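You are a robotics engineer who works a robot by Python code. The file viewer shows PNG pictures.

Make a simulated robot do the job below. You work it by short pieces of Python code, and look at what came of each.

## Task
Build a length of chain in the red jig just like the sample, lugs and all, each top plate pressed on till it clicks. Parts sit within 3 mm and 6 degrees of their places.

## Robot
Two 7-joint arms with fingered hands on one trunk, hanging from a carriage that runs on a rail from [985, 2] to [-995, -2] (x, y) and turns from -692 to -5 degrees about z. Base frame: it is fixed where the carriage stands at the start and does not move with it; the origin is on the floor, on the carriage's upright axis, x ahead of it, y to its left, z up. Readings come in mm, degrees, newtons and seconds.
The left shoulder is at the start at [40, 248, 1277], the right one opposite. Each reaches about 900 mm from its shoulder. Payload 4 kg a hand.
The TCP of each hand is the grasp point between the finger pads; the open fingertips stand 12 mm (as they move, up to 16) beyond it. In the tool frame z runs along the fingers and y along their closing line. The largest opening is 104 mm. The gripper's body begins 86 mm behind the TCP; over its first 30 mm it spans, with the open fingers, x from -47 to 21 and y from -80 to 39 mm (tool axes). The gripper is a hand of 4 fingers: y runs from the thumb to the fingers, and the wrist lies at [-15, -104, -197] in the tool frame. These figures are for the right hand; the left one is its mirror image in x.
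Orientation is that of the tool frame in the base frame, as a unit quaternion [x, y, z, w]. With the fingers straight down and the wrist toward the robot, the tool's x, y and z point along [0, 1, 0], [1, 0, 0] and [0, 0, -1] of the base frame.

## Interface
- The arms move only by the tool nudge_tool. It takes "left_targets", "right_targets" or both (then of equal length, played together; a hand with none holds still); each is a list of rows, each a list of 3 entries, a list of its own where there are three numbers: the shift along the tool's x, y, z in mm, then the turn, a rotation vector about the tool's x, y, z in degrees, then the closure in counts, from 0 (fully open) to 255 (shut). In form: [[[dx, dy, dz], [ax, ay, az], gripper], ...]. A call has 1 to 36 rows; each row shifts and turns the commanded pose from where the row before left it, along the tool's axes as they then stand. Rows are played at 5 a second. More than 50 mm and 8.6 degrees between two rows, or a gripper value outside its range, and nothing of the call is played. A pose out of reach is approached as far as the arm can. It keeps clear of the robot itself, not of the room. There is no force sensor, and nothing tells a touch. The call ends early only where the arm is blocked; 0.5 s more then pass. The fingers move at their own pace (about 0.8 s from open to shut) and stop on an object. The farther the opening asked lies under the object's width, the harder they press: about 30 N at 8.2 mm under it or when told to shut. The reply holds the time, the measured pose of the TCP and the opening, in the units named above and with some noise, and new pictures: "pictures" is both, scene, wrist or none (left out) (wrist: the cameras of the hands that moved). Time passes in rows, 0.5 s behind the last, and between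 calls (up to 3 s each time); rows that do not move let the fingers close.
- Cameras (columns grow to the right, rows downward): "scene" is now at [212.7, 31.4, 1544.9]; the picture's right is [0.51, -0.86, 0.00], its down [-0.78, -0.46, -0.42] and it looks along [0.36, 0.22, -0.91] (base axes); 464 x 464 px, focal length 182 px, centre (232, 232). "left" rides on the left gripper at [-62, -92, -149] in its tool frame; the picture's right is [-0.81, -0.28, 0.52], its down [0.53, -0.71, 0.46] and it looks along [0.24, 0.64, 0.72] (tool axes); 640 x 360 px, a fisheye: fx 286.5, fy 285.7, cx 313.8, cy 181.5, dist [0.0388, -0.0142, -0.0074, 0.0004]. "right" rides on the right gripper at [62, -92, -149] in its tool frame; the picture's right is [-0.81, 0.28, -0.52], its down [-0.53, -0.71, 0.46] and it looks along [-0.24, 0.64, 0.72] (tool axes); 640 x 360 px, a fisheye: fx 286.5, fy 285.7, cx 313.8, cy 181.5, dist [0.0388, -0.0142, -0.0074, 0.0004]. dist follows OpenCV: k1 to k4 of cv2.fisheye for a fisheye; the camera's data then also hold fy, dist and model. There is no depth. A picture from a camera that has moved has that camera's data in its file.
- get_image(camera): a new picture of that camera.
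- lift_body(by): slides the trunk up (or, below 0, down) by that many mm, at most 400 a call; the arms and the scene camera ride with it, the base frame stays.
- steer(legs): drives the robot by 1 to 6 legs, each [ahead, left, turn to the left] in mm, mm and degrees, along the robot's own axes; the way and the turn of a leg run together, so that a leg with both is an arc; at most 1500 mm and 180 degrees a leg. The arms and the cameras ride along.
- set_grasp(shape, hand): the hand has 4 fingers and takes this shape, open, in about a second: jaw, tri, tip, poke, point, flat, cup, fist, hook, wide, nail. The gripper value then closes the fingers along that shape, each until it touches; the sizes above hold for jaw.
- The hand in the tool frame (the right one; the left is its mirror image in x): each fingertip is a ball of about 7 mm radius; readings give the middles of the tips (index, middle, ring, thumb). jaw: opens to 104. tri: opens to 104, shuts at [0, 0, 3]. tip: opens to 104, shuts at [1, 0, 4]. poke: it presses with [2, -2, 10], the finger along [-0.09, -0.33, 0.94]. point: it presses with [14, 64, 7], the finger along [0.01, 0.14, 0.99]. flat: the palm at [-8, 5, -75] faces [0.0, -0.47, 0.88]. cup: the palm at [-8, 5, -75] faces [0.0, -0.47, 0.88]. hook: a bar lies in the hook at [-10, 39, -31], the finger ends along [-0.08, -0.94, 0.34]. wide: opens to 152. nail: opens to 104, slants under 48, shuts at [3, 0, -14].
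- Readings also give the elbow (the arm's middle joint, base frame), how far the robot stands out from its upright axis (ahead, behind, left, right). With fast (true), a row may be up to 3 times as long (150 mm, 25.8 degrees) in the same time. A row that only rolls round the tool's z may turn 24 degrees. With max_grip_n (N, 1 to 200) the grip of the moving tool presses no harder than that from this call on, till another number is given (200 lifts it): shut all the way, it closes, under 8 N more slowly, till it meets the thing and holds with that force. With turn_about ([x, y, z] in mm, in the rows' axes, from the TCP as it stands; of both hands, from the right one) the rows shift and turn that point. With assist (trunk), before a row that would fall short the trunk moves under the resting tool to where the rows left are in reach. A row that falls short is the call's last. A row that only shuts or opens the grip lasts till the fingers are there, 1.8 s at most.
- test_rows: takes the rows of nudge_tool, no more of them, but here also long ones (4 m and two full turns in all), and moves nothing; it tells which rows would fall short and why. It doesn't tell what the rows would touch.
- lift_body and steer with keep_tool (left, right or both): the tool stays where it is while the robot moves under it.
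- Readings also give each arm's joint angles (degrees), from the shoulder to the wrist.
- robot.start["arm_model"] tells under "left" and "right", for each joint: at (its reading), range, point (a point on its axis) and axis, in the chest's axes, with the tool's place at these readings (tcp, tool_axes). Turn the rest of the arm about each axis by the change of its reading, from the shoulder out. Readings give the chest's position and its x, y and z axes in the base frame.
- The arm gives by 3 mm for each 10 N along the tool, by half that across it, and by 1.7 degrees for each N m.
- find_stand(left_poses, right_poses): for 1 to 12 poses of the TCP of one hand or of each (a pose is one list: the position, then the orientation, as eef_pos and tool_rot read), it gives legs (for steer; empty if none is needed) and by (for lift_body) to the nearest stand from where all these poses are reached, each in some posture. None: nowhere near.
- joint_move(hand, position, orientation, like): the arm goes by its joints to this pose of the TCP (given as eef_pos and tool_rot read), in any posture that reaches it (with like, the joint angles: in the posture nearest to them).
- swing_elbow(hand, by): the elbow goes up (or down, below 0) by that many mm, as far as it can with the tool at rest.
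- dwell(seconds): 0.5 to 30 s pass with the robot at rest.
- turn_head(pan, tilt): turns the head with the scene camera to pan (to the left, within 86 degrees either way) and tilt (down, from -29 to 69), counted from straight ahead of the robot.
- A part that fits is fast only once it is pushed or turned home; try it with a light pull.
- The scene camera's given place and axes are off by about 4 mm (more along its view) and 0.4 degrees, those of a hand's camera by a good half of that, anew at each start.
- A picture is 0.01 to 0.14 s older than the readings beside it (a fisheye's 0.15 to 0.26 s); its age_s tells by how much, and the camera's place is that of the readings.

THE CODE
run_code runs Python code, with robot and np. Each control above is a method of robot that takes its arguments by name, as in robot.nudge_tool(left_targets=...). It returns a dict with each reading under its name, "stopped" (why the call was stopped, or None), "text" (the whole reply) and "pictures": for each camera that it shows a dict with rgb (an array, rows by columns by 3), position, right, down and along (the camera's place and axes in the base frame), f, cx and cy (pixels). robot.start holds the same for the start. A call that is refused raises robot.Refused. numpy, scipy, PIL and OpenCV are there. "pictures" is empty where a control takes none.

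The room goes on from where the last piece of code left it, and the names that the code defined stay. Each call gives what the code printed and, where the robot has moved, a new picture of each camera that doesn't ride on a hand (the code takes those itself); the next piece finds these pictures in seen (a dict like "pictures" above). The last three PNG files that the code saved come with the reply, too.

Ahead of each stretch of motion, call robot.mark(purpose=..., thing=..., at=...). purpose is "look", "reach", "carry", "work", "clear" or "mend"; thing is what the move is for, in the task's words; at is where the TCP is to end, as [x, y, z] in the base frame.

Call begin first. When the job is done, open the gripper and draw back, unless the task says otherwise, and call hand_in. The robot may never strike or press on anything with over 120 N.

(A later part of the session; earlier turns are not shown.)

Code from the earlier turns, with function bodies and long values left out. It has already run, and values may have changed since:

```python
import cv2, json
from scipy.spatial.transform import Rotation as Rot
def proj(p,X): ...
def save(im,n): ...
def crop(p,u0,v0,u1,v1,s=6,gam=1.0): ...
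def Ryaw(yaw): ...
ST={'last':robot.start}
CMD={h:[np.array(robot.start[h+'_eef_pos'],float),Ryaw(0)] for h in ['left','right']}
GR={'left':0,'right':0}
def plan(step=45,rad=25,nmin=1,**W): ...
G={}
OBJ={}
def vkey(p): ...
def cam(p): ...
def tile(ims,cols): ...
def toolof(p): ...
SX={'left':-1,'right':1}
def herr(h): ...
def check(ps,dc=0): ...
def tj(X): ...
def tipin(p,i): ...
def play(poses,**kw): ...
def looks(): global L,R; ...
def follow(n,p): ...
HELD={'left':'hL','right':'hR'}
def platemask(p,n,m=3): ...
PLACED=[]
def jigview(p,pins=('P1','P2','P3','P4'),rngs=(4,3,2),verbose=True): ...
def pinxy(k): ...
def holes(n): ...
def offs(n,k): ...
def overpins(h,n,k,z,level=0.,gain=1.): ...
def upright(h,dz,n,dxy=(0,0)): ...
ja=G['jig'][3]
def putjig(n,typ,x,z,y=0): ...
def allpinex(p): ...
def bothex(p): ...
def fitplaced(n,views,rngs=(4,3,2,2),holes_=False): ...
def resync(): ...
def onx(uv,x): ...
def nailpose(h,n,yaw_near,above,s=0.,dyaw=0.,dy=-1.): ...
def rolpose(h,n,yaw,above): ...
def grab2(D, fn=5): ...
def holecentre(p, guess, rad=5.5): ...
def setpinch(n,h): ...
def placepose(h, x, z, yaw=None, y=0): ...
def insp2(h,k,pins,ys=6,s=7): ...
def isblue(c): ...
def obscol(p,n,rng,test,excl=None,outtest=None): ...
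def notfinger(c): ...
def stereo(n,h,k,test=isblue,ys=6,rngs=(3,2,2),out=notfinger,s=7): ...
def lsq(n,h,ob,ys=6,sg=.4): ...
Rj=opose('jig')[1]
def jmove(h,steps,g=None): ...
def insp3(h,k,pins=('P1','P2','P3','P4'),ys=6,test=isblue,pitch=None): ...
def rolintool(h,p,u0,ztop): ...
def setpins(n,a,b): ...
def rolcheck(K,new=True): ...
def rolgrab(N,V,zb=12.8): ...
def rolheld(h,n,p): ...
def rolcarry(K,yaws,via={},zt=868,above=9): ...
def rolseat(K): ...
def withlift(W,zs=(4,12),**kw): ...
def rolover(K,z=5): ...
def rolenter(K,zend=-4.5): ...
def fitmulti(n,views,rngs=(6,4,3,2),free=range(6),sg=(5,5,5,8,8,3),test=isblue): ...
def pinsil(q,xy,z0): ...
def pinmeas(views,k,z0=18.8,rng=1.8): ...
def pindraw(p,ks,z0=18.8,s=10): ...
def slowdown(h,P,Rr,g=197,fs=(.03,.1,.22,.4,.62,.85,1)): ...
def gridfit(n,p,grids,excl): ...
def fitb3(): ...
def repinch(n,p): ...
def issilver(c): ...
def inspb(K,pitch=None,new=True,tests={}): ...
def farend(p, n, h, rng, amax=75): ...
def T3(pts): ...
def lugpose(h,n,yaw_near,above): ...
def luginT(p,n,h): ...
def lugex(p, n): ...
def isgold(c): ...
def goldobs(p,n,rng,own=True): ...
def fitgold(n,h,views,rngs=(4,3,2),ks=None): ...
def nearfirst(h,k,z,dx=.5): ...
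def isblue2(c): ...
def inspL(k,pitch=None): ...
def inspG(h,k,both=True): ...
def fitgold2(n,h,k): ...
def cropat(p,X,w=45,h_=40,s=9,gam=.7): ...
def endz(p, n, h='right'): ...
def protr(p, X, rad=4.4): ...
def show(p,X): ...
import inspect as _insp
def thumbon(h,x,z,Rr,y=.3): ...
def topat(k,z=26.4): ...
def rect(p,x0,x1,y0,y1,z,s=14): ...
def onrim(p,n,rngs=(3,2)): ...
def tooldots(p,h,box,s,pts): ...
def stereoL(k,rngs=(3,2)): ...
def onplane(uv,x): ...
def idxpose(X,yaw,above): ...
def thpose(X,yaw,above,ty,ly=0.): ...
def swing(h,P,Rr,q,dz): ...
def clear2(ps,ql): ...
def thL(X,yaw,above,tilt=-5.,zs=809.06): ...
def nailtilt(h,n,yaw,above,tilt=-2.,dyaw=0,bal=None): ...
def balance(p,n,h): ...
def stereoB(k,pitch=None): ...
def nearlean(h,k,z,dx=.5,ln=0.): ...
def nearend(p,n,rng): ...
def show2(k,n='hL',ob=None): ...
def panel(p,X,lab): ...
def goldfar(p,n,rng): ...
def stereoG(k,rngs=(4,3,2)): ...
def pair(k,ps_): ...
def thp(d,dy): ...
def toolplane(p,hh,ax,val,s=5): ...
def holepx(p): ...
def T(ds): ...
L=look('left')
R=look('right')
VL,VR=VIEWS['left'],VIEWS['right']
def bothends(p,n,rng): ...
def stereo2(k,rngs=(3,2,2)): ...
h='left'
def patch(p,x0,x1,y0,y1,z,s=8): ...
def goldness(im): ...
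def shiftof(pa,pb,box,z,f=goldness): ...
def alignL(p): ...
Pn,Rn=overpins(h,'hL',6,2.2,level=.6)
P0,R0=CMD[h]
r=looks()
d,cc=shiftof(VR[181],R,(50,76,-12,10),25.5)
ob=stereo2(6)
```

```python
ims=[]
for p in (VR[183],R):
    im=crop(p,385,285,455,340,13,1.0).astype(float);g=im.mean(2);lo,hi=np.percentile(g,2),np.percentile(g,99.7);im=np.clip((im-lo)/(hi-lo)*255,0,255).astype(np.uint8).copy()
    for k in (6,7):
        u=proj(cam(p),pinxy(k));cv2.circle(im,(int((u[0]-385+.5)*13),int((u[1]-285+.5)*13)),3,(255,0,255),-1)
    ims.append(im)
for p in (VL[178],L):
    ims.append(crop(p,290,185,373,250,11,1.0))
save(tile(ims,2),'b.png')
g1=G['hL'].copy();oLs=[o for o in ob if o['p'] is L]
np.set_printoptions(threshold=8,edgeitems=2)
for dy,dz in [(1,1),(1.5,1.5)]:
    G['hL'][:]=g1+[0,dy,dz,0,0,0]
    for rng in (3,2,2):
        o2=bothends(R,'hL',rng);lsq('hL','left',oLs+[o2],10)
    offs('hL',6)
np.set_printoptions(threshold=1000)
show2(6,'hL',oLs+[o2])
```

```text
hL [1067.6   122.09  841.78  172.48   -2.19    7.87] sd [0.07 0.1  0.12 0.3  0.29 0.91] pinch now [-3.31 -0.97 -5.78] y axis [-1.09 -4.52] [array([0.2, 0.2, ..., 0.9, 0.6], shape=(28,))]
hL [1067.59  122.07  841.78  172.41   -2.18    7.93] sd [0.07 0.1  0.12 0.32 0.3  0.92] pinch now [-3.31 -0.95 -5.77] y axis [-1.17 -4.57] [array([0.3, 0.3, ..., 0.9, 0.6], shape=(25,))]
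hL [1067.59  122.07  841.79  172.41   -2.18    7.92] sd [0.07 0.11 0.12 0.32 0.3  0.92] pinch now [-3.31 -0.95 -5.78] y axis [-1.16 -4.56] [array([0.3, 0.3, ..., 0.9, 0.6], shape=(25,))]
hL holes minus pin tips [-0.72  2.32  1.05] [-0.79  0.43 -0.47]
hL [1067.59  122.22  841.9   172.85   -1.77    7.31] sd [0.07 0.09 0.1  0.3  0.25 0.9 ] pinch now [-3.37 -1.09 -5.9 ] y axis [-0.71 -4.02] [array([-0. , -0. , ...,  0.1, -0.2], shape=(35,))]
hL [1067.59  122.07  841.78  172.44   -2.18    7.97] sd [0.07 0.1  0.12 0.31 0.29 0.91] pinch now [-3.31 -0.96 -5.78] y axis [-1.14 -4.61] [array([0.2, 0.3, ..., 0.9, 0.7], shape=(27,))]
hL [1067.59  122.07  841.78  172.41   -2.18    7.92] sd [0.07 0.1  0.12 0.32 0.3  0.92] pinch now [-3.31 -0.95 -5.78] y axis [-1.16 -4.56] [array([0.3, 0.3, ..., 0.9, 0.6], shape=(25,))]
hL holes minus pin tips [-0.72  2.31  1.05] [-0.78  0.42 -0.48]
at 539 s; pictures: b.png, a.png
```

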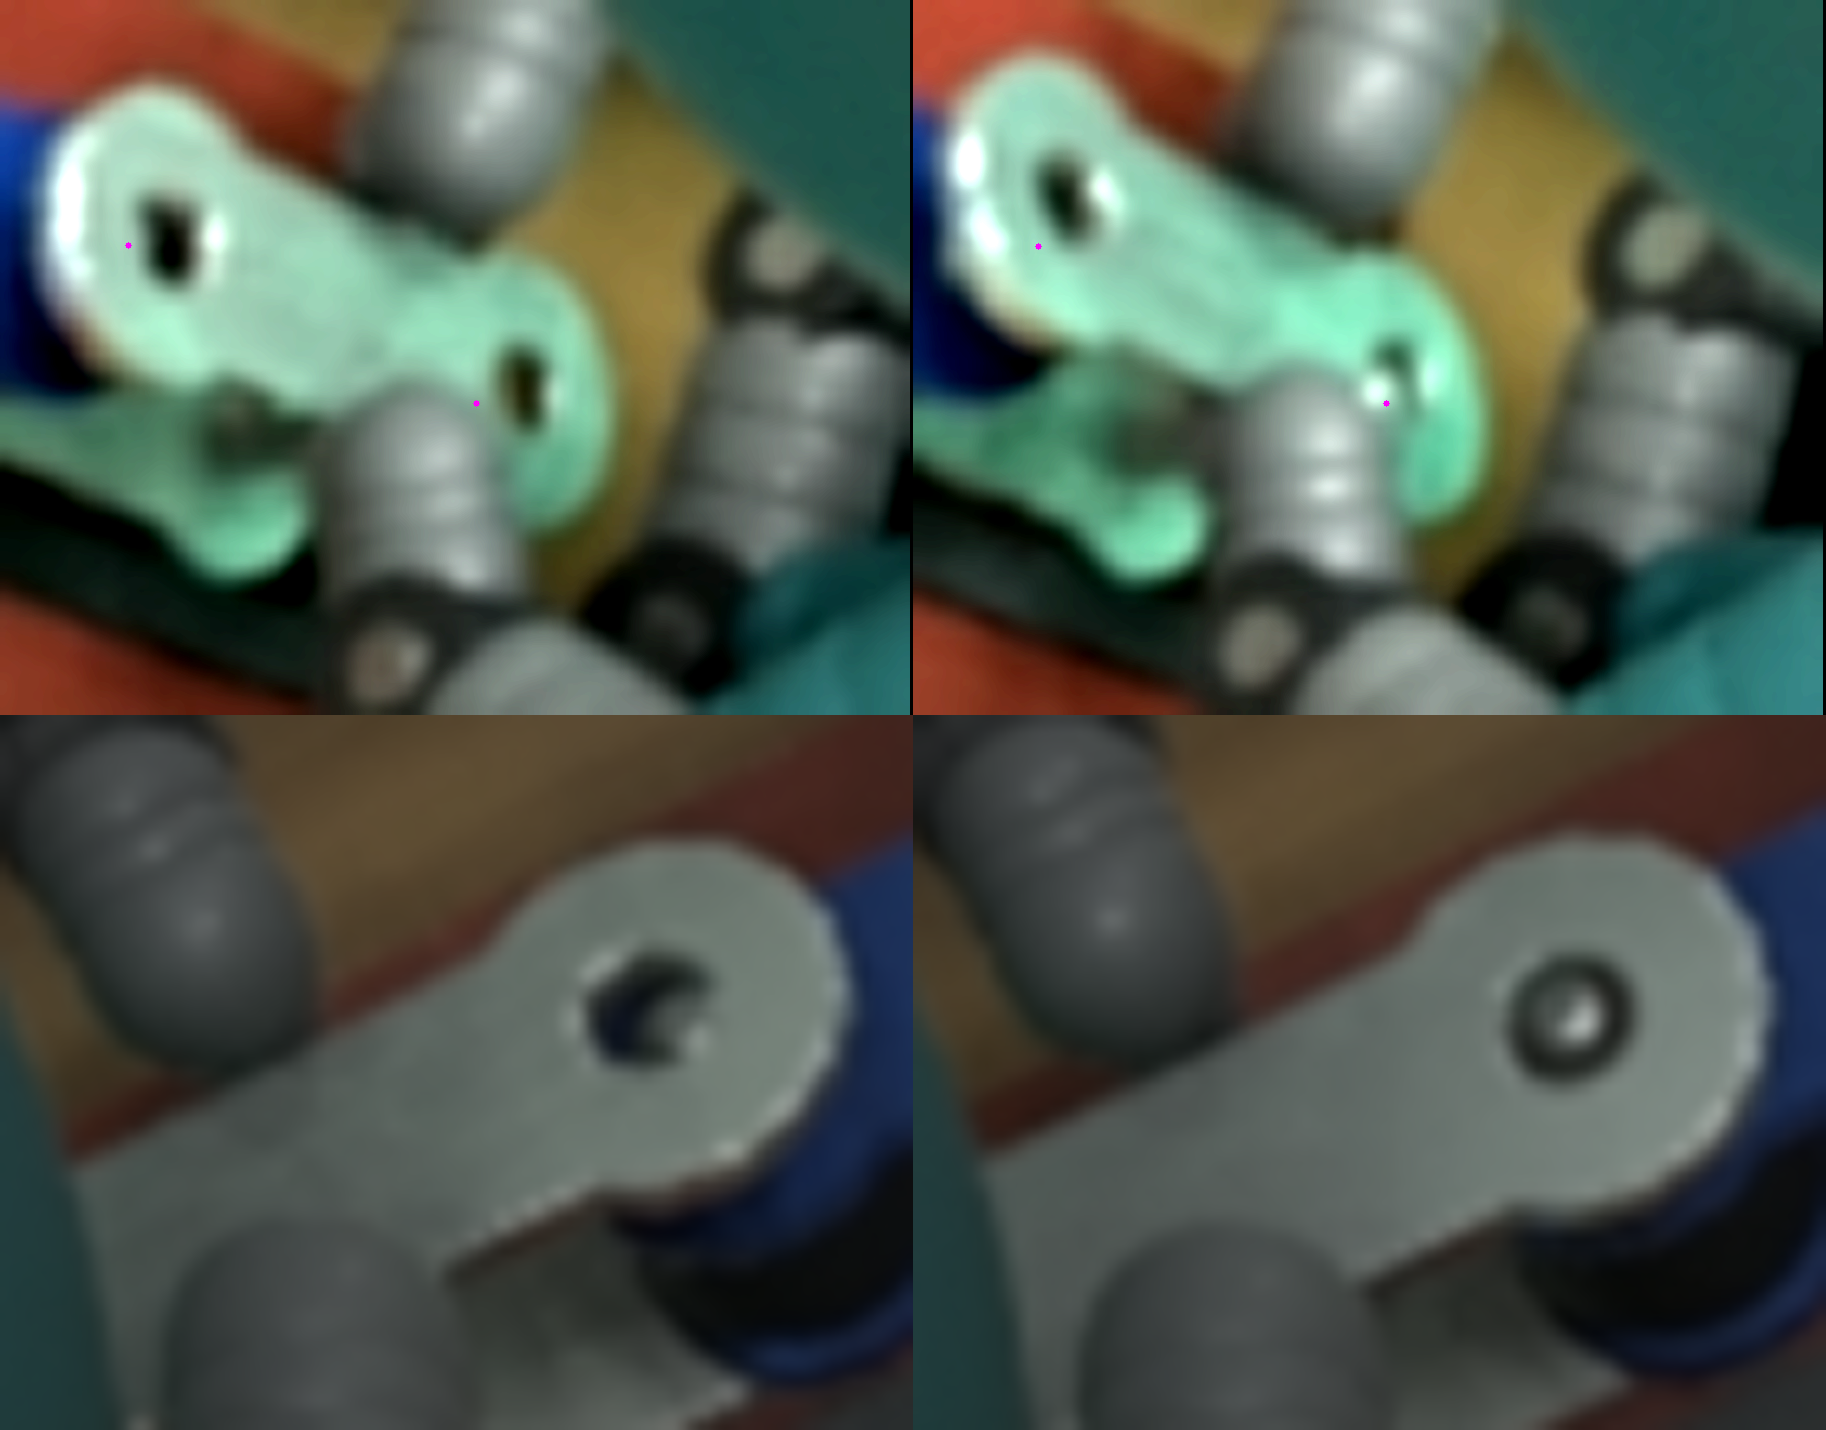

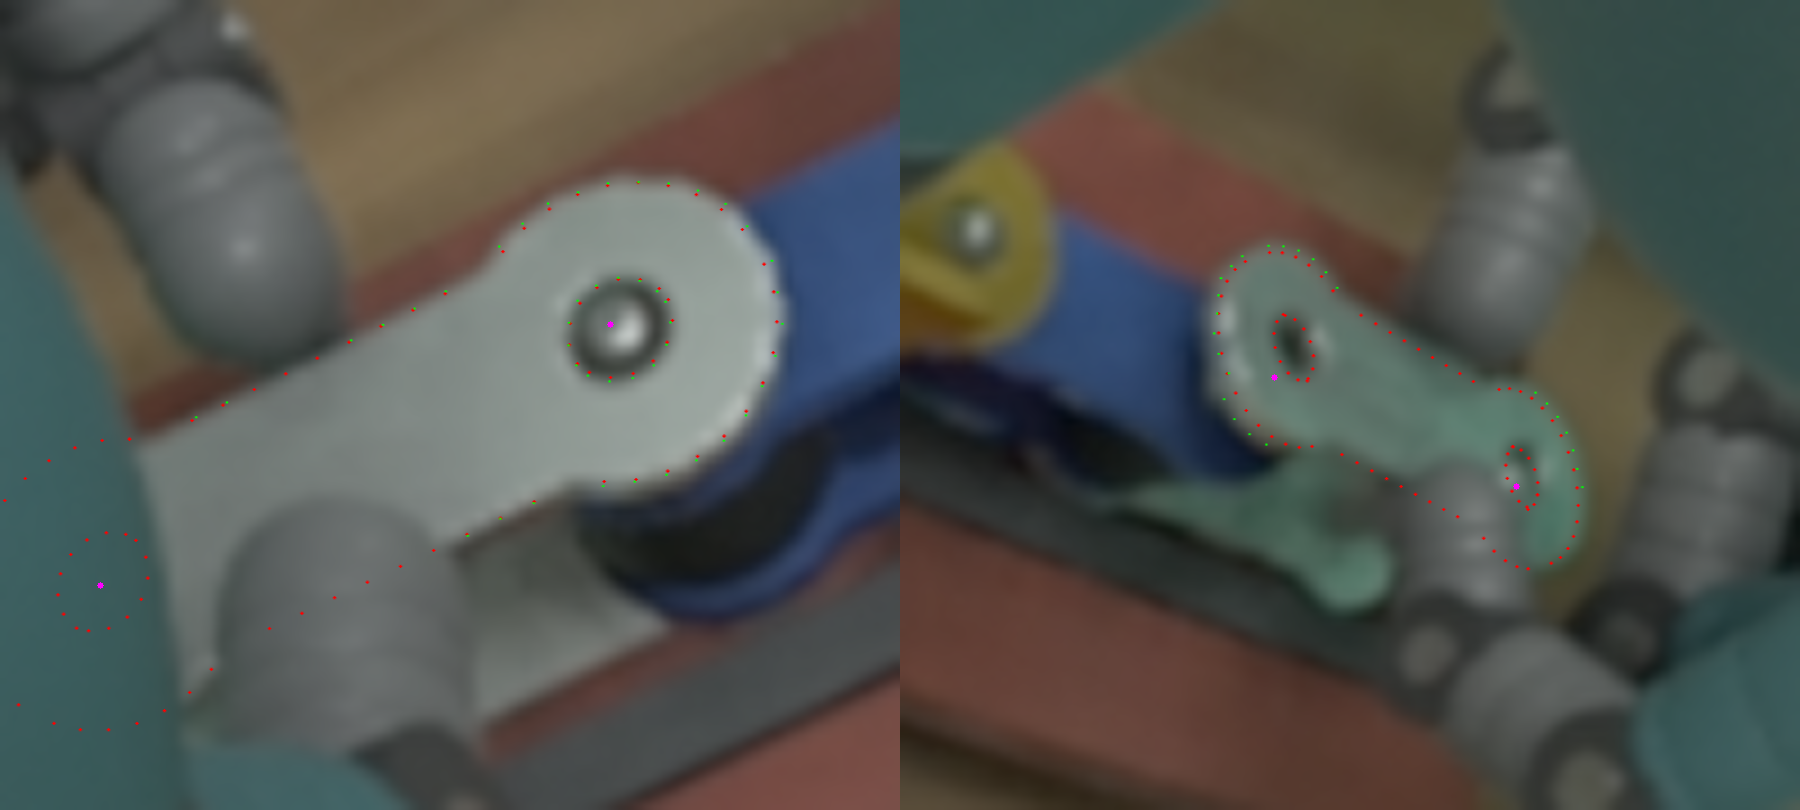

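```python
repinch('hL',L)
P0,R0=CMD[h];piv=holes('hL')[1]-herr(h);Q=Rot.from_euler('z',2.6,degrees=True).as_matrix()
Pn=piv+Q@(P0-piv)+Rj@[.5,-.2,1.2];Rn=Q@R0;print(Rj.T@(Pn-P0))
robot.mark(purpose='carry',thing='last top plate',at=Pn.round().tolist())
r=play({h:[(P0+[0,0,1.2],R0,255),((P0+[0,0,1.2]+Pn)/2,Rot.from_euler('z',1.3,degrees=True).as_matrix()@R0,255),(Pn,Rn,255)]},max_grip_n=5);r=looks()
def meas6():
    print(ST['last']['left_finger_gap'],ST['last']['left_fingertips'],holepx(L))
    follow('hL',L)
    jigview(L,rngs=(4,3,2));jigview(R,rngs=(4,3,2));alignL(L);d,cc=shiftof(VR[181],R,(50,76,-12,10),25.5);G[vkey(R)][:3]-=Rj@[d[0],d[1],0];follow('hL',L)
    np.set_printoptions(threshold=8,edgeitems=2)
    try: ob=stereo2(6,rngs=(3,3,2))
    finally: np.set_printoptions(threshold=1000)
    return ob
ob=meas6()
```

```text
[ 0.54 -0.95  1.2 ]
left t 540.1 pos [1070.7  118.9  836.1] err [-0.62 -2.81  0.88] yaw -94.2 rerr [-0.41 -0.55  0.07] gap 10.9 elb [800.2, 310.5, 1128.7] q [43.4, 15.8, -42.4, 44.2, 80.8, -78.8, -83.8]
10.9 [[-3.8, 12.3, -13.7], [8.2, -2.5, -56.8], [25.5, -5.0, -63.4], [-2.2, -14.2, -14.4]] (np.float64(348.0260466524971), np.float64(210.42180467535428))
v_left180 [-0.13 -1.52  0.64 -0.04  0.    0.  ] sd [1.2  0.6  1.08] {'jig': (31, 0.08), 'P3': (8, 0.23)}
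v_right185 [ 0.45  0.16  0.68  0.01  0.01 -0.02] sd [0.44 0.43 0.41] {'jig': (65, 0.08), 'P1': (17, 0.18), 'P4': (12, 0.12)}
align [-0.99 -0.02]
hL [1067.74  120.59  840.89  173.81   -5.24    6.71] sd [0.34 0.28 0.53 2.54 3.3  2.11] [(44, 0.18)] pinch now [-3.4  -0.97 -6.02] y axis [-1.97 -3.33]
hL [1067.92  120.44  840.72  175.14   -3.31    6.18] sd [0.07 0.1  0.12 0.31 0.27 0.87] pinch now [-3.23 -0.86 -5.9 ] y axis [-0.84 -3.  ] [array([ 0.5,  0.4, ..., -1. ,  1.5], shape=(31,))]
hL [1067.9   120.53  840.78  175.32   -3.21    6.16] sd [0.07 0.11 0.13 0.32 0.28 0.87] pinch now [-3.27 -0.95 -5.96] y axis [-0.67 -3.01] [array([0.4, 0.3, ..., 1.2, 1.1], shape=(26,))]
hL [1067.9   120.5   840.73  175.28   -3.32    6.22] sd [0.07 0.1  0.12 0.31 0.27 0.87] pinch now [-3.26 -0.92 -5.91] y axis [-0.71 -3.06] [array([0.5, 0.3, ..., 1.2, 1.1], shape=(29,))]
hL holes minus pin tips [-0.28 -0.22  0.39] [-0.34 -0.11 -1.93]
at 541 s; pictures: scene, a.png
```

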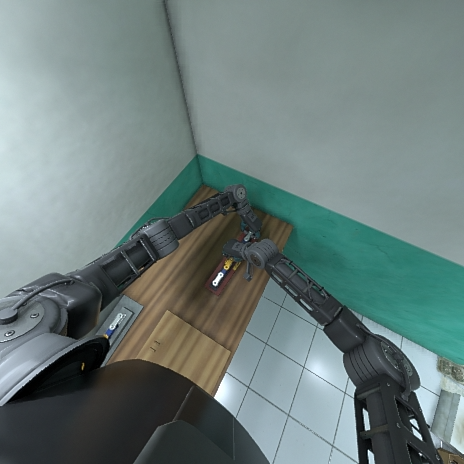

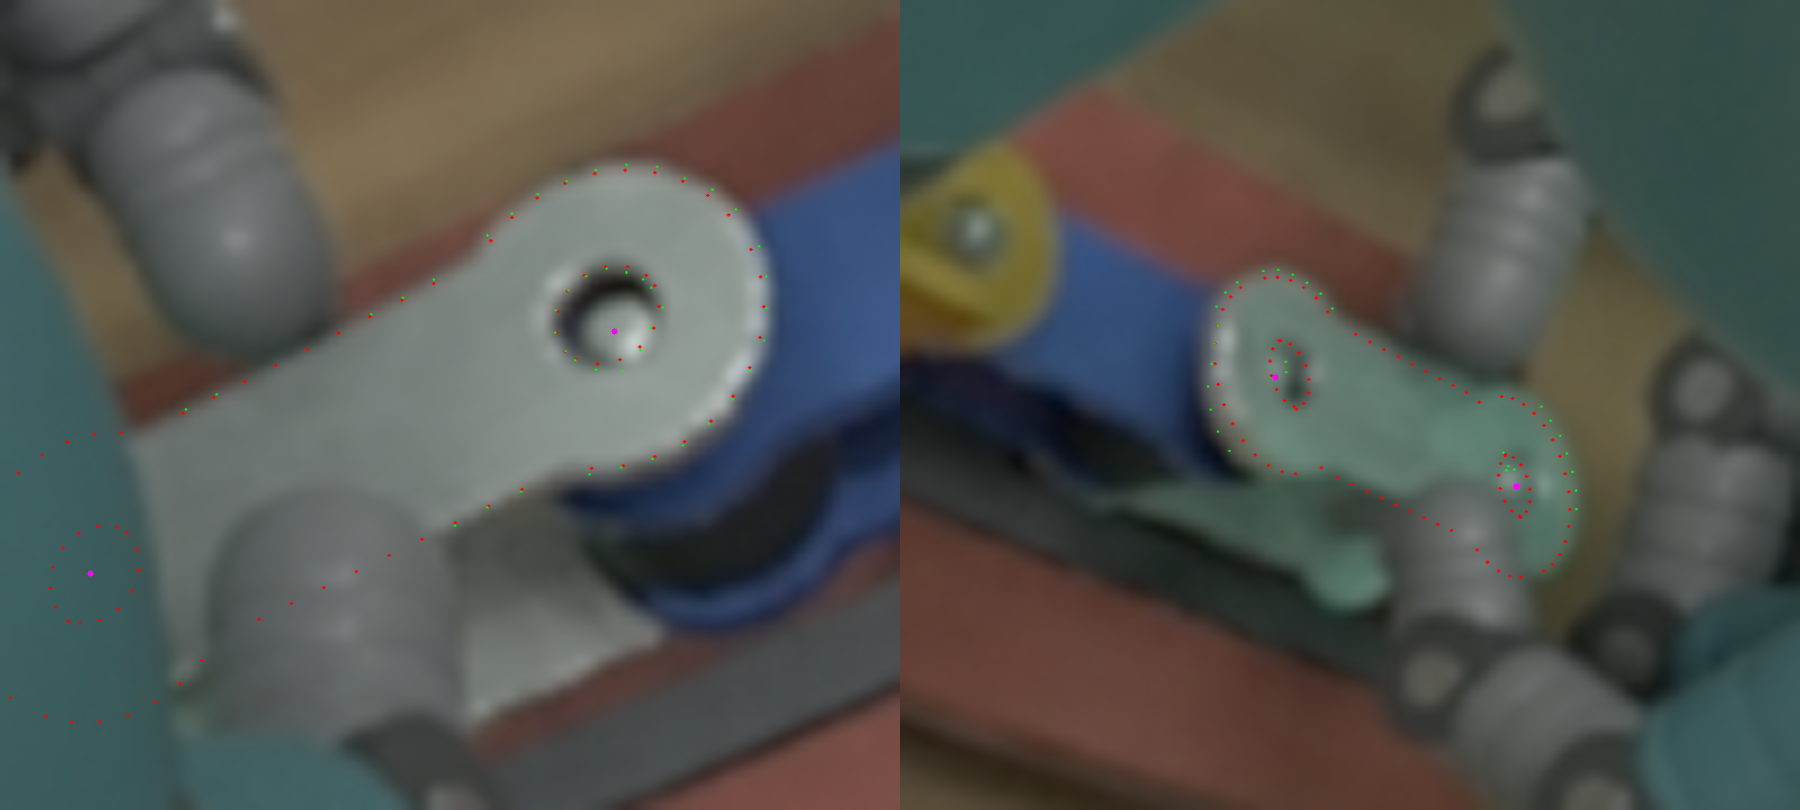

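```python
repinch('hL',L)
robot.mark(purpose='carry',thing='last top plate',at=(CMD[h][0]+[0,0,-2.6]).round().tolist())
r=play({h:jmove(h,[(.1,.1,-1.3),(.2,.1,-2.6)],255)},max_grip_n=5);r=looks()
ob=meas6()
```

```text
left t 541.3 pos [1071.6  118.9  834.3] err [ 0.07 -2.89  1.68] yaw -94.2 rerr [-0.41 -0.55  0.07] gap 10.8 elb [799.5, 309.6, 1132.1] q [43.6, 15.4, -42.4, 43.3, 80.8, -78.7, -84.4]
10.8 [[-3.0, 11.8, -13.7], [8.2, -2.5, -56.8], [25.5, -5.0, -63.4], [-2.8, -15.0, -15.1]] (np.float64(346.54608223928454), np.float64(207.570232921975))
v_left181 [-0.06 -0.75  0.28 -0.02  0.    0.01] sd [1.2  0.6  1.08] {'jig': (32, 0.09), 'P3': (8, 0.26)}
v_right186 [ 0.27  0.01  0.55  0.01  0.02 -0.03] sd [0.43 0.41 0.43] {'jig': (66, 0.08), 'P1': (17, 0.18), 'P4': (12, 0.09)}
align [0.77 0.25]
hL [1067.89  120.32  840.02  176.83   -9.41    2.97] sd [0.32 0.28 0.57 2.29 2.74 1.76] [(43, 0.18)] pinch now [-3.73 -0.89 -7.01] y axis [ 1.59 -0.09]
hL [1067.95  120.21  839.88  177.75   -7.83    1.78] sd [0.07 0.12 0.13 0.38 0.3  0.77] pinch now [-3.67 -0.79 -6.9 ] y axis [2.46 0.94] [array([ 0. ,  0. , ..., -4.3, -3.3], shape=(28,))]
hL [1067.96  120.28  839.96  177.43   -8.49    1.93] sd [0.07 0.12 0.13 0.39 0.29 0.73] pinch now [-3.66 -0.85 -6.97] y axis [2.16 0.85] [array([0.1, 0.1, ..., 1.5, 0.5], shape=(23,))]
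hL [1067.93  120.38  840.16  177.27   -8.53    2.6 ] sd [0.07 0.12 0.13 0.38 0.3  0.73] pinch now [-3.73 -0.95 -7.16] y axis [1.99 0.2 ] [array([ 0.1,  0.1, ...,  1.9, -0.4], shape=(22,))]
hL holes minus pin tips [-0.02 -1.02  1.63] [-0.5   0.46 -4.31]
at 542 s; pictures: scene, a.png
```

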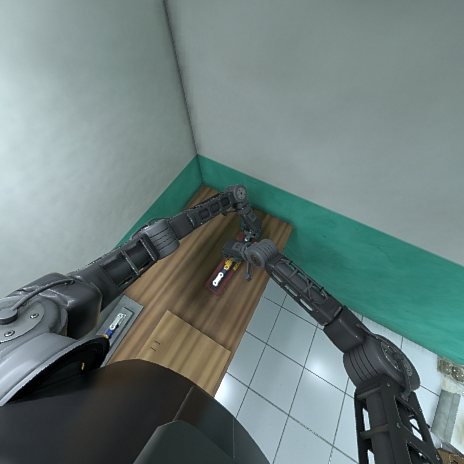

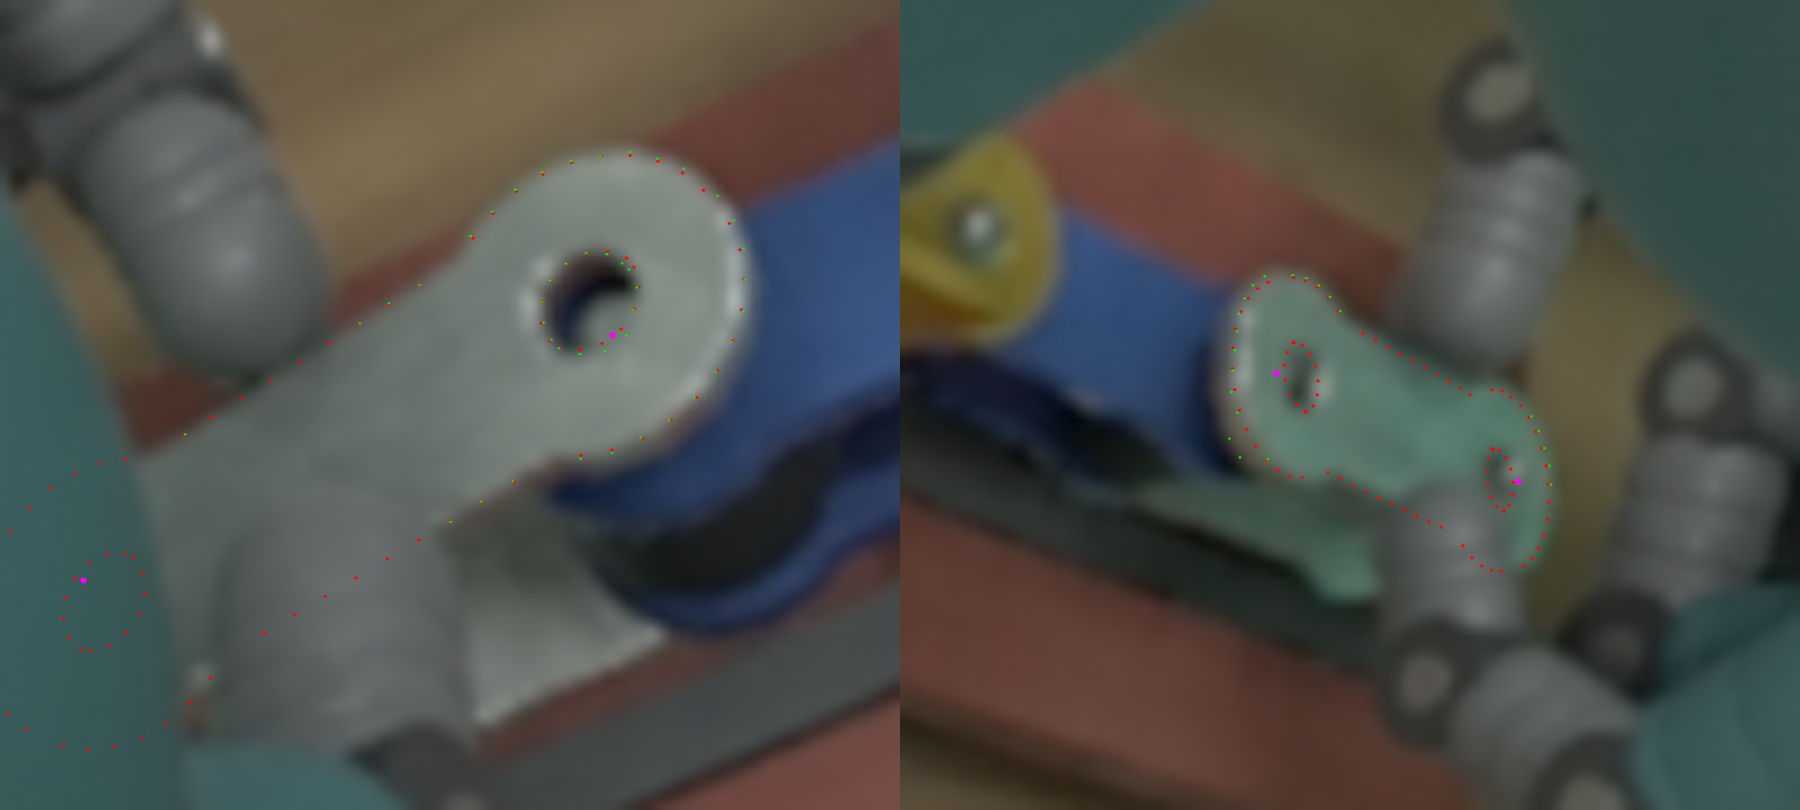

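```python
def enh(p,box,s):
    im=crop(p,*box,s,1.0).astype(float);g=im.mean(2);lo,hi=np.percentile(g,1),np.percentile(g,99.7);return (255*np.clip((im-lo)/(hi-lo),0,1)**.75).astype(np.uint8).copy()
save(tile([enh(p,(360,270,460,345),9) for p in (VR[183],VR[184],VR[185],VR[186])],2),'a.png')
save(tile([enh(p,(295,150,445,260),6) for p in (VL[178],VL[179],VL[180],VL[181])],2),'b.png')
for p in (VL[178],VL[179],VL[180],VL[181]): print(p['position'],G[vkey(p)],tj(toolof(p)[0]))
```

```text
[1048.   224.6  992.6] [ 1.19 -0.52  0.18 -0.01 -0.01 -0.02] [125.16  -0.57  25.77]
[1046.1  224.1  990.5] [ 1.06 -0.13 -0.4   0.   -0.01  0.01] [123.24  -0.78  23.06]
[1042.1  222.5  988.6] [ 0.86 -1.59  0.64 -0.04  0.    0.  ] [123.67  -2.15  21.85]
[1044.3  221.7  986.9] [-0.85 -0.92  0.28 -0.02  0.    0.01] [124.07  -2.4   19.87]
at 542 s; pictures: a.png, b.png
```

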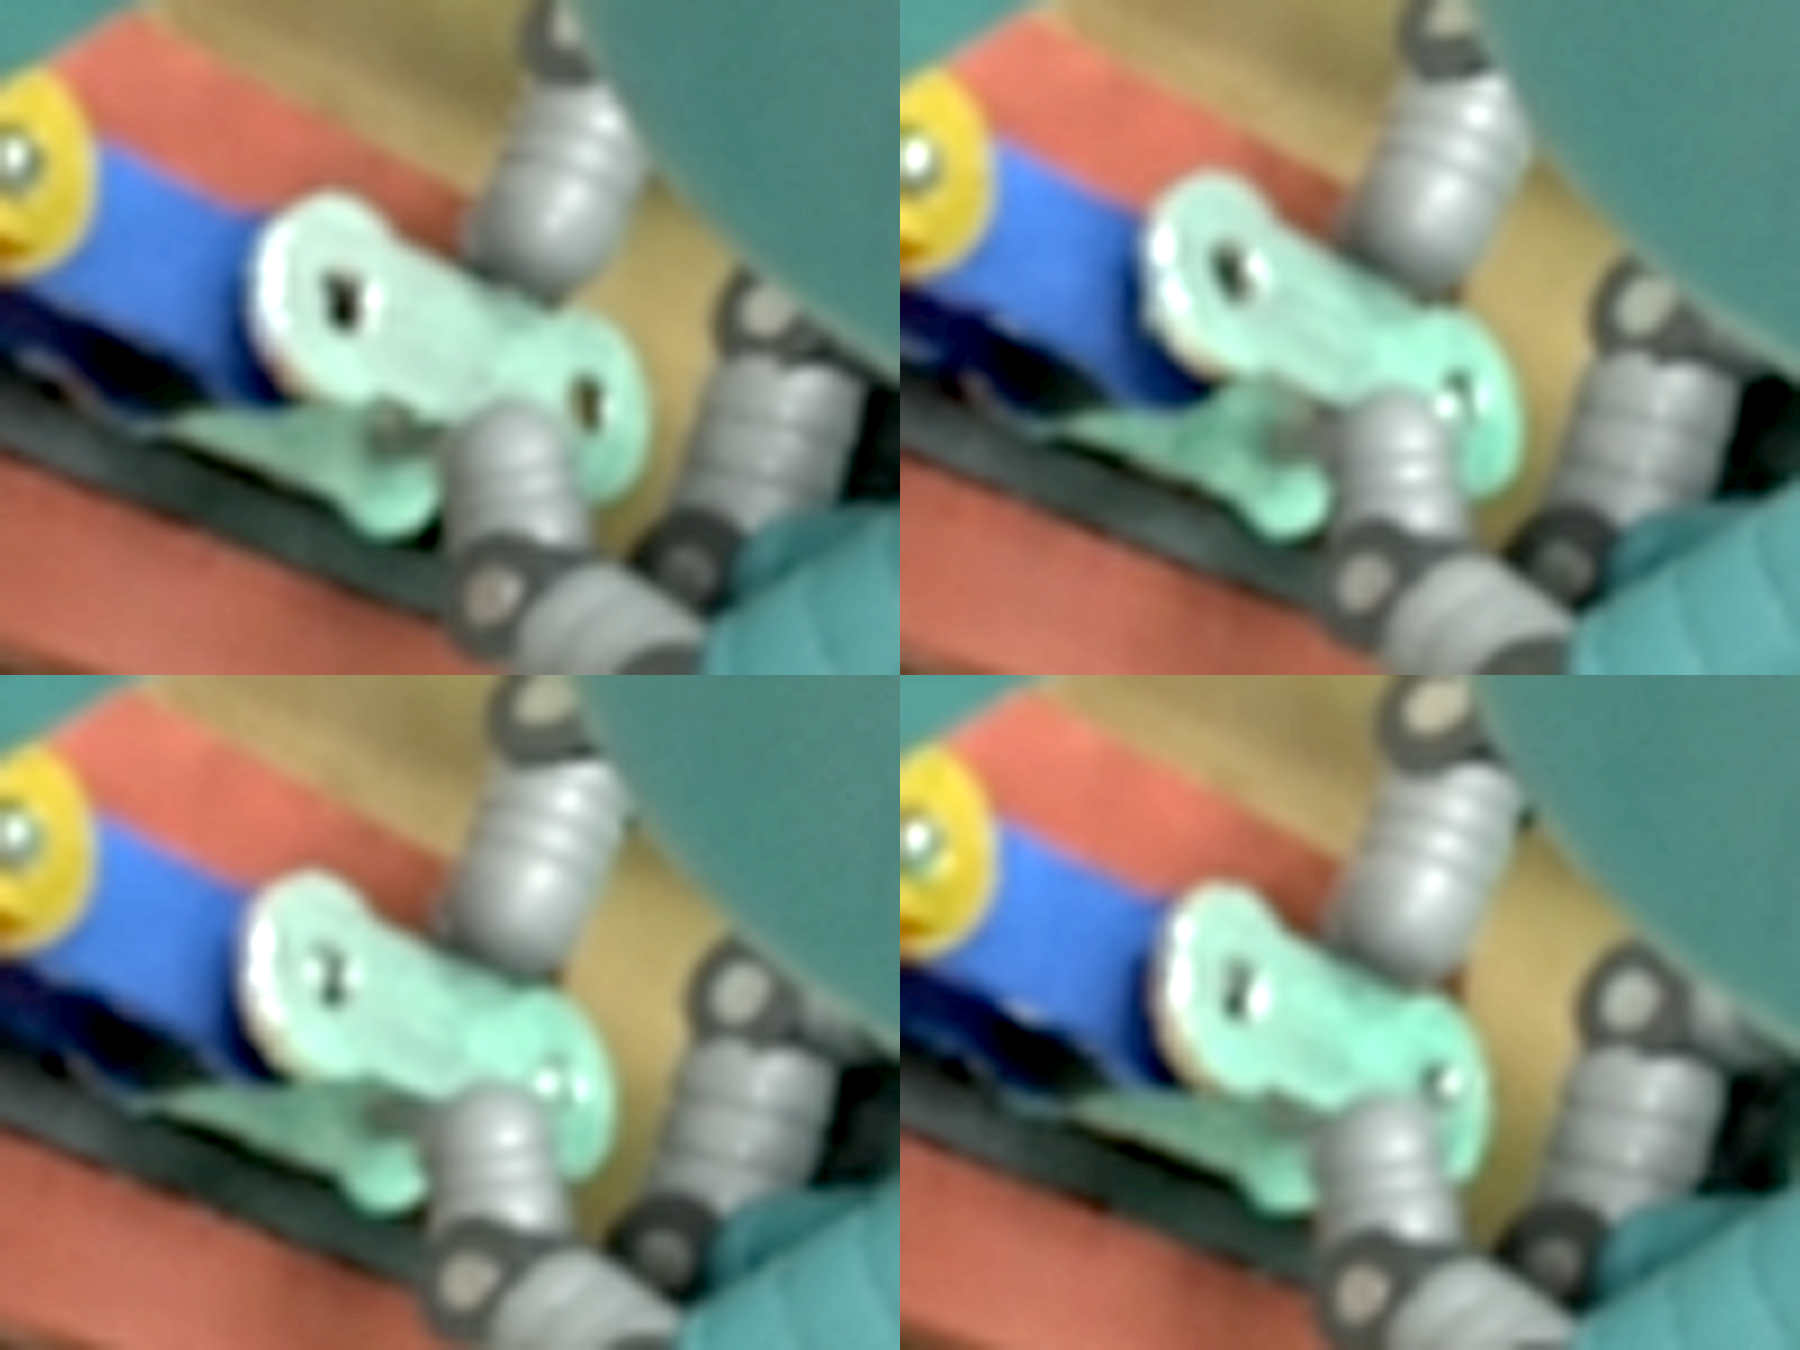

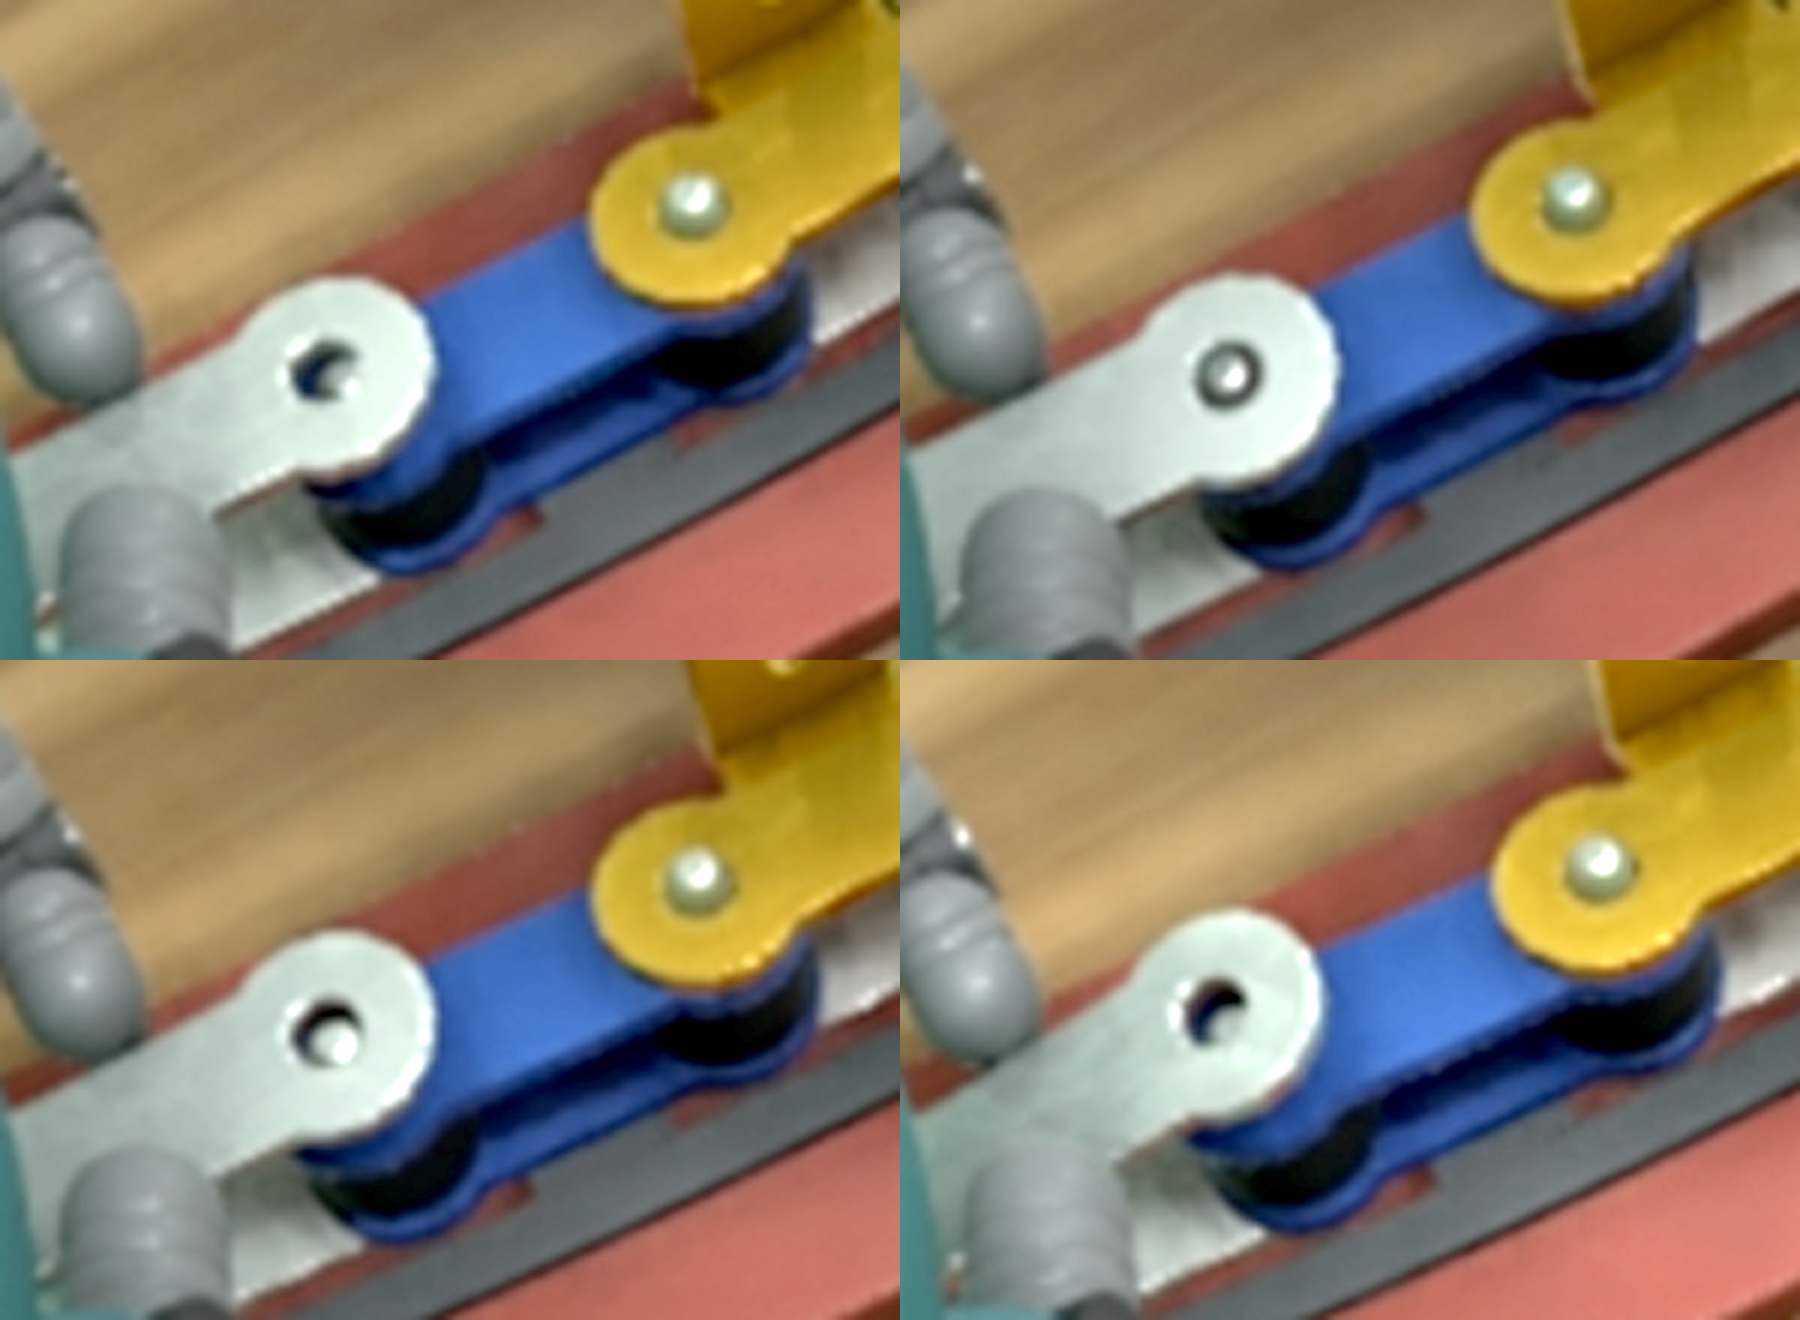

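```python
robot.mark(purpose='clear',thing='last top plate',at=CMD[h][0].round().tolist())
P0,R0=CMD[h]
r=play({h:[(P0,R0,200),(P0,R0,195)]},max_grip_n=5);r=looks()
print(r['left_finger_gap'],r['left_fingertips'])
HELD['left']=None
save(tile([enh(R,(360,270,460,345),9),enh(L,(295,150,445,260),6)],2),'a.png')
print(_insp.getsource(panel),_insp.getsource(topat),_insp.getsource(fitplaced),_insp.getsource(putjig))
```

```text
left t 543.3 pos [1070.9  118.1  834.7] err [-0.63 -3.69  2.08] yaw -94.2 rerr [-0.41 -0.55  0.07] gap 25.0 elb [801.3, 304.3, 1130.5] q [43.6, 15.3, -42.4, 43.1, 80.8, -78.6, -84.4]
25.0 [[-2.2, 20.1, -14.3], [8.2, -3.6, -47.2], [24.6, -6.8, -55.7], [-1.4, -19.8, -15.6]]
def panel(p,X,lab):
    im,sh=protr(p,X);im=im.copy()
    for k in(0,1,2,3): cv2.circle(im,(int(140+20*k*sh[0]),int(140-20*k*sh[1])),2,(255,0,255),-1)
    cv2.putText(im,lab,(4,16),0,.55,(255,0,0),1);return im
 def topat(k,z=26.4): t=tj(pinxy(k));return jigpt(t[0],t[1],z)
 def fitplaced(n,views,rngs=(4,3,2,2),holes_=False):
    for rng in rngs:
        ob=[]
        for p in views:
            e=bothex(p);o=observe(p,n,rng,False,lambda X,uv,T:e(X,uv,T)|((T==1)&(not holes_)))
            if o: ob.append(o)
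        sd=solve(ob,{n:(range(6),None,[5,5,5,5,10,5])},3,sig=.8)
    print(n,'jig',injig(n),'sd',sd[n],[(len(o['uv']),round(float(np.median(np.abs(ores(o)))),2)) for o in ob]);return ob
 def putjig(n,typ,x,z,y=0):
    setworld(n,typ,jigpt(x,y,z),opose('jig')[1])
at 544 s; pictures: scene, a.png
```

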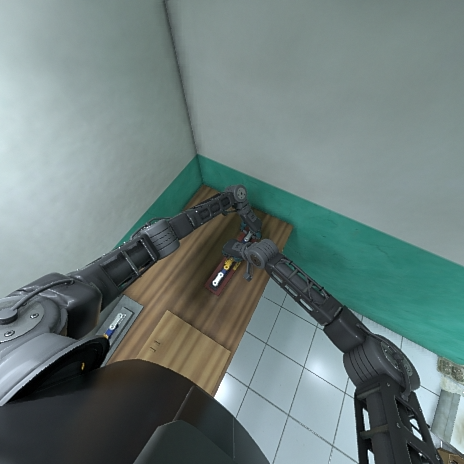

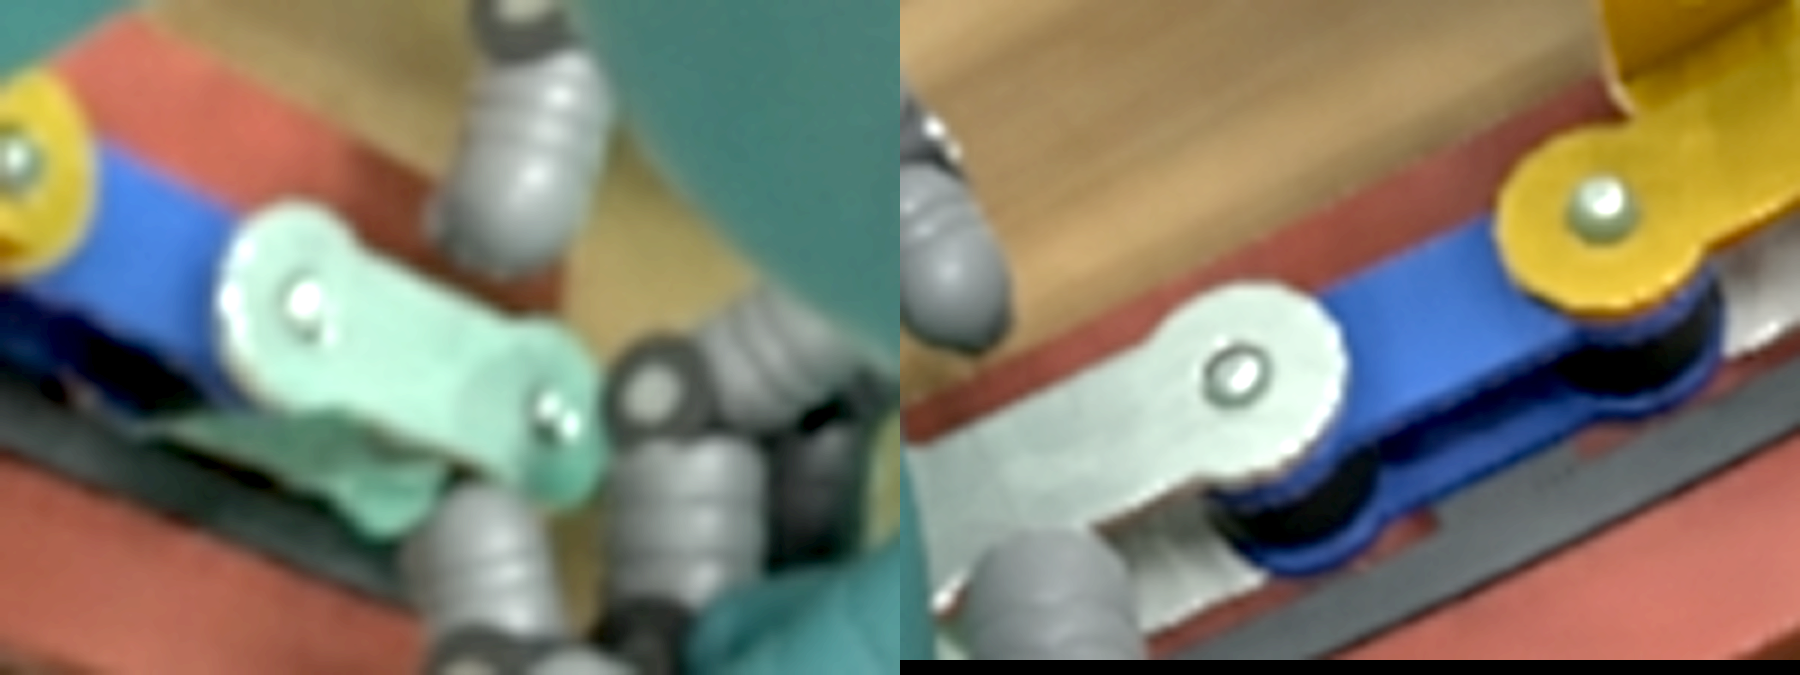

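```python
h='left';jigview(L,verbose=False);jigview(R,verbose=False);alignL(L);d,cc=shiftof(VR[181],R,(50,76,-12,10),25.5);G[vkey(R)][:3]-=Rj@[d[0],d[1],0]
Lu,Ru=L,R
putjig('T4','top',120.55,24.3,y=-.9);fitplaced('T4',[L,R]);PLACED.append('T4')
P0,R0=CMD[h];Rp_=Rot.from_rotvec(np.radians([.4,.55,0])).as_matrix()@Ryaw(ja-90)
Pt=thumbon(h,120.5,27.6+7,Ryaw(ja-90),y=-.9);print(SX,tj(Pt),tj(P0))
ps=plan(step=20,rad=8,left=[(P0+[0,0,20],R0,195),(Pt+[0,0,16],Rp_,195)]);check(ps)
robot.mark(purpose='reach',thing='last top plate',at=Pt.round().tolist())
r=play(ps,max_grip_n=40)
assert r['stopped'] is None and r['left_elbow'][1]<385
r=robot.set_grasp(shape='tri',hand='left');ST['last']=r;GR[h]=0;print(r['left_fingertips'],r['left_eef_pos'])
P1=CMD[h][0]
r=play({h:[(P1,Rp_,215),(P1+[0,0,-4],Rp_,215),(P1+[0,0,-10],Rp_,215),(Pt+[0,0,1],Rp_,215)]},max_grip_n=40);r=looks();r=looks()
jigview(L);jigview(R);alignL(L)
print(r['left_fingertips'],r['left_finger_gap'],[tipin(L,i) for i in (0,1,3)])
save(tile([enh(R,(330,230,480,345),6),enh(L,(270,150,450,300),5)],2),'a.png')
```

```text
align [-0.8  -0.12]
T4 jig (array([120.37,  -0.97,  25.05]), np.float64(0.11730185815054028), array([ 0.49, -0.72])) sd [0.21 0.16 0.24 0.55 0.67 2.2 ] [(31, 0.13), (37, 0.15)]
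{'left': -1, 'right': 1} [119.88 -15.04  44.69] [123.76   0.55  18.92]
left q [ 39.  21. -44.  65.  75. -75. -75.] elb [770.0, 344.0, 1119.0] max elbow y 344.0 ikerr 0.0
right q [ 50.  13. -85.  86.  61. -47. -15.] elb [805.0, -292.0, 1140.0] max elbow y -292.0 ikerr 0.0
rows 4 clear [68. 57. 47. 42.]
every row is in reach
left t 545.2 pos [1065.2  105.3  875.6] err [-1.06 -1.31  1.21] yaw -95.0 rerr [-0.51 -0.55  0.13] gap 25.0 elb [770.3, 350.1, 1115.8] q [37.2, 23.3, -42.7, 68.5, 75.4, -74.2, -73.7]
[[-8.2, 52.8, 5.0], [9.3, 53.3, 3.6], [24.6, -6.8, -55.7], [-0.9, -58.6, 2.0]] [1065.2, 104.8, 875.5]
left t 548.9 pos [1065.3  104.9  859.6] err [-0.96 -1.71  0.21] yaw -95.0 rerr [-0.51 -0.55  0.13] gap 14.0 elb [771.7, 343.1, 1112.9] q [36.9, 22.2, -42.9, 65.6, 75.3, -72.9, -75.8]
v_left184 [ 0.05 -0.37  0.14 -0.01  0.    0.01] sd [0.66 0.49 1.04] {'jig': (41, 0.06), 'P3': (8, 0.09)}
v_right189 [ 0.38  0.09  0.69  0.01  0.02 -0.04] sd [0.45 0.43 0.45] {'jig': (61, 0.06), 'P1': (17, 0.22), 'P4': (9, 0.08)}
align [-0.22  0.02]
[[-8.3, 15.0, 4.2], [8.7, 15.2, 3.6], [24.6, -6.8, -55.7], [-0.1, -15.9, 2.4]] 14.0 [array([110.99, -31.84,  41.86]), array([127.99, -31.97,  42.46]), array([119.07,  -0.9 ,  43.52])]
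at 550 s; pictures: scene, a.png
```

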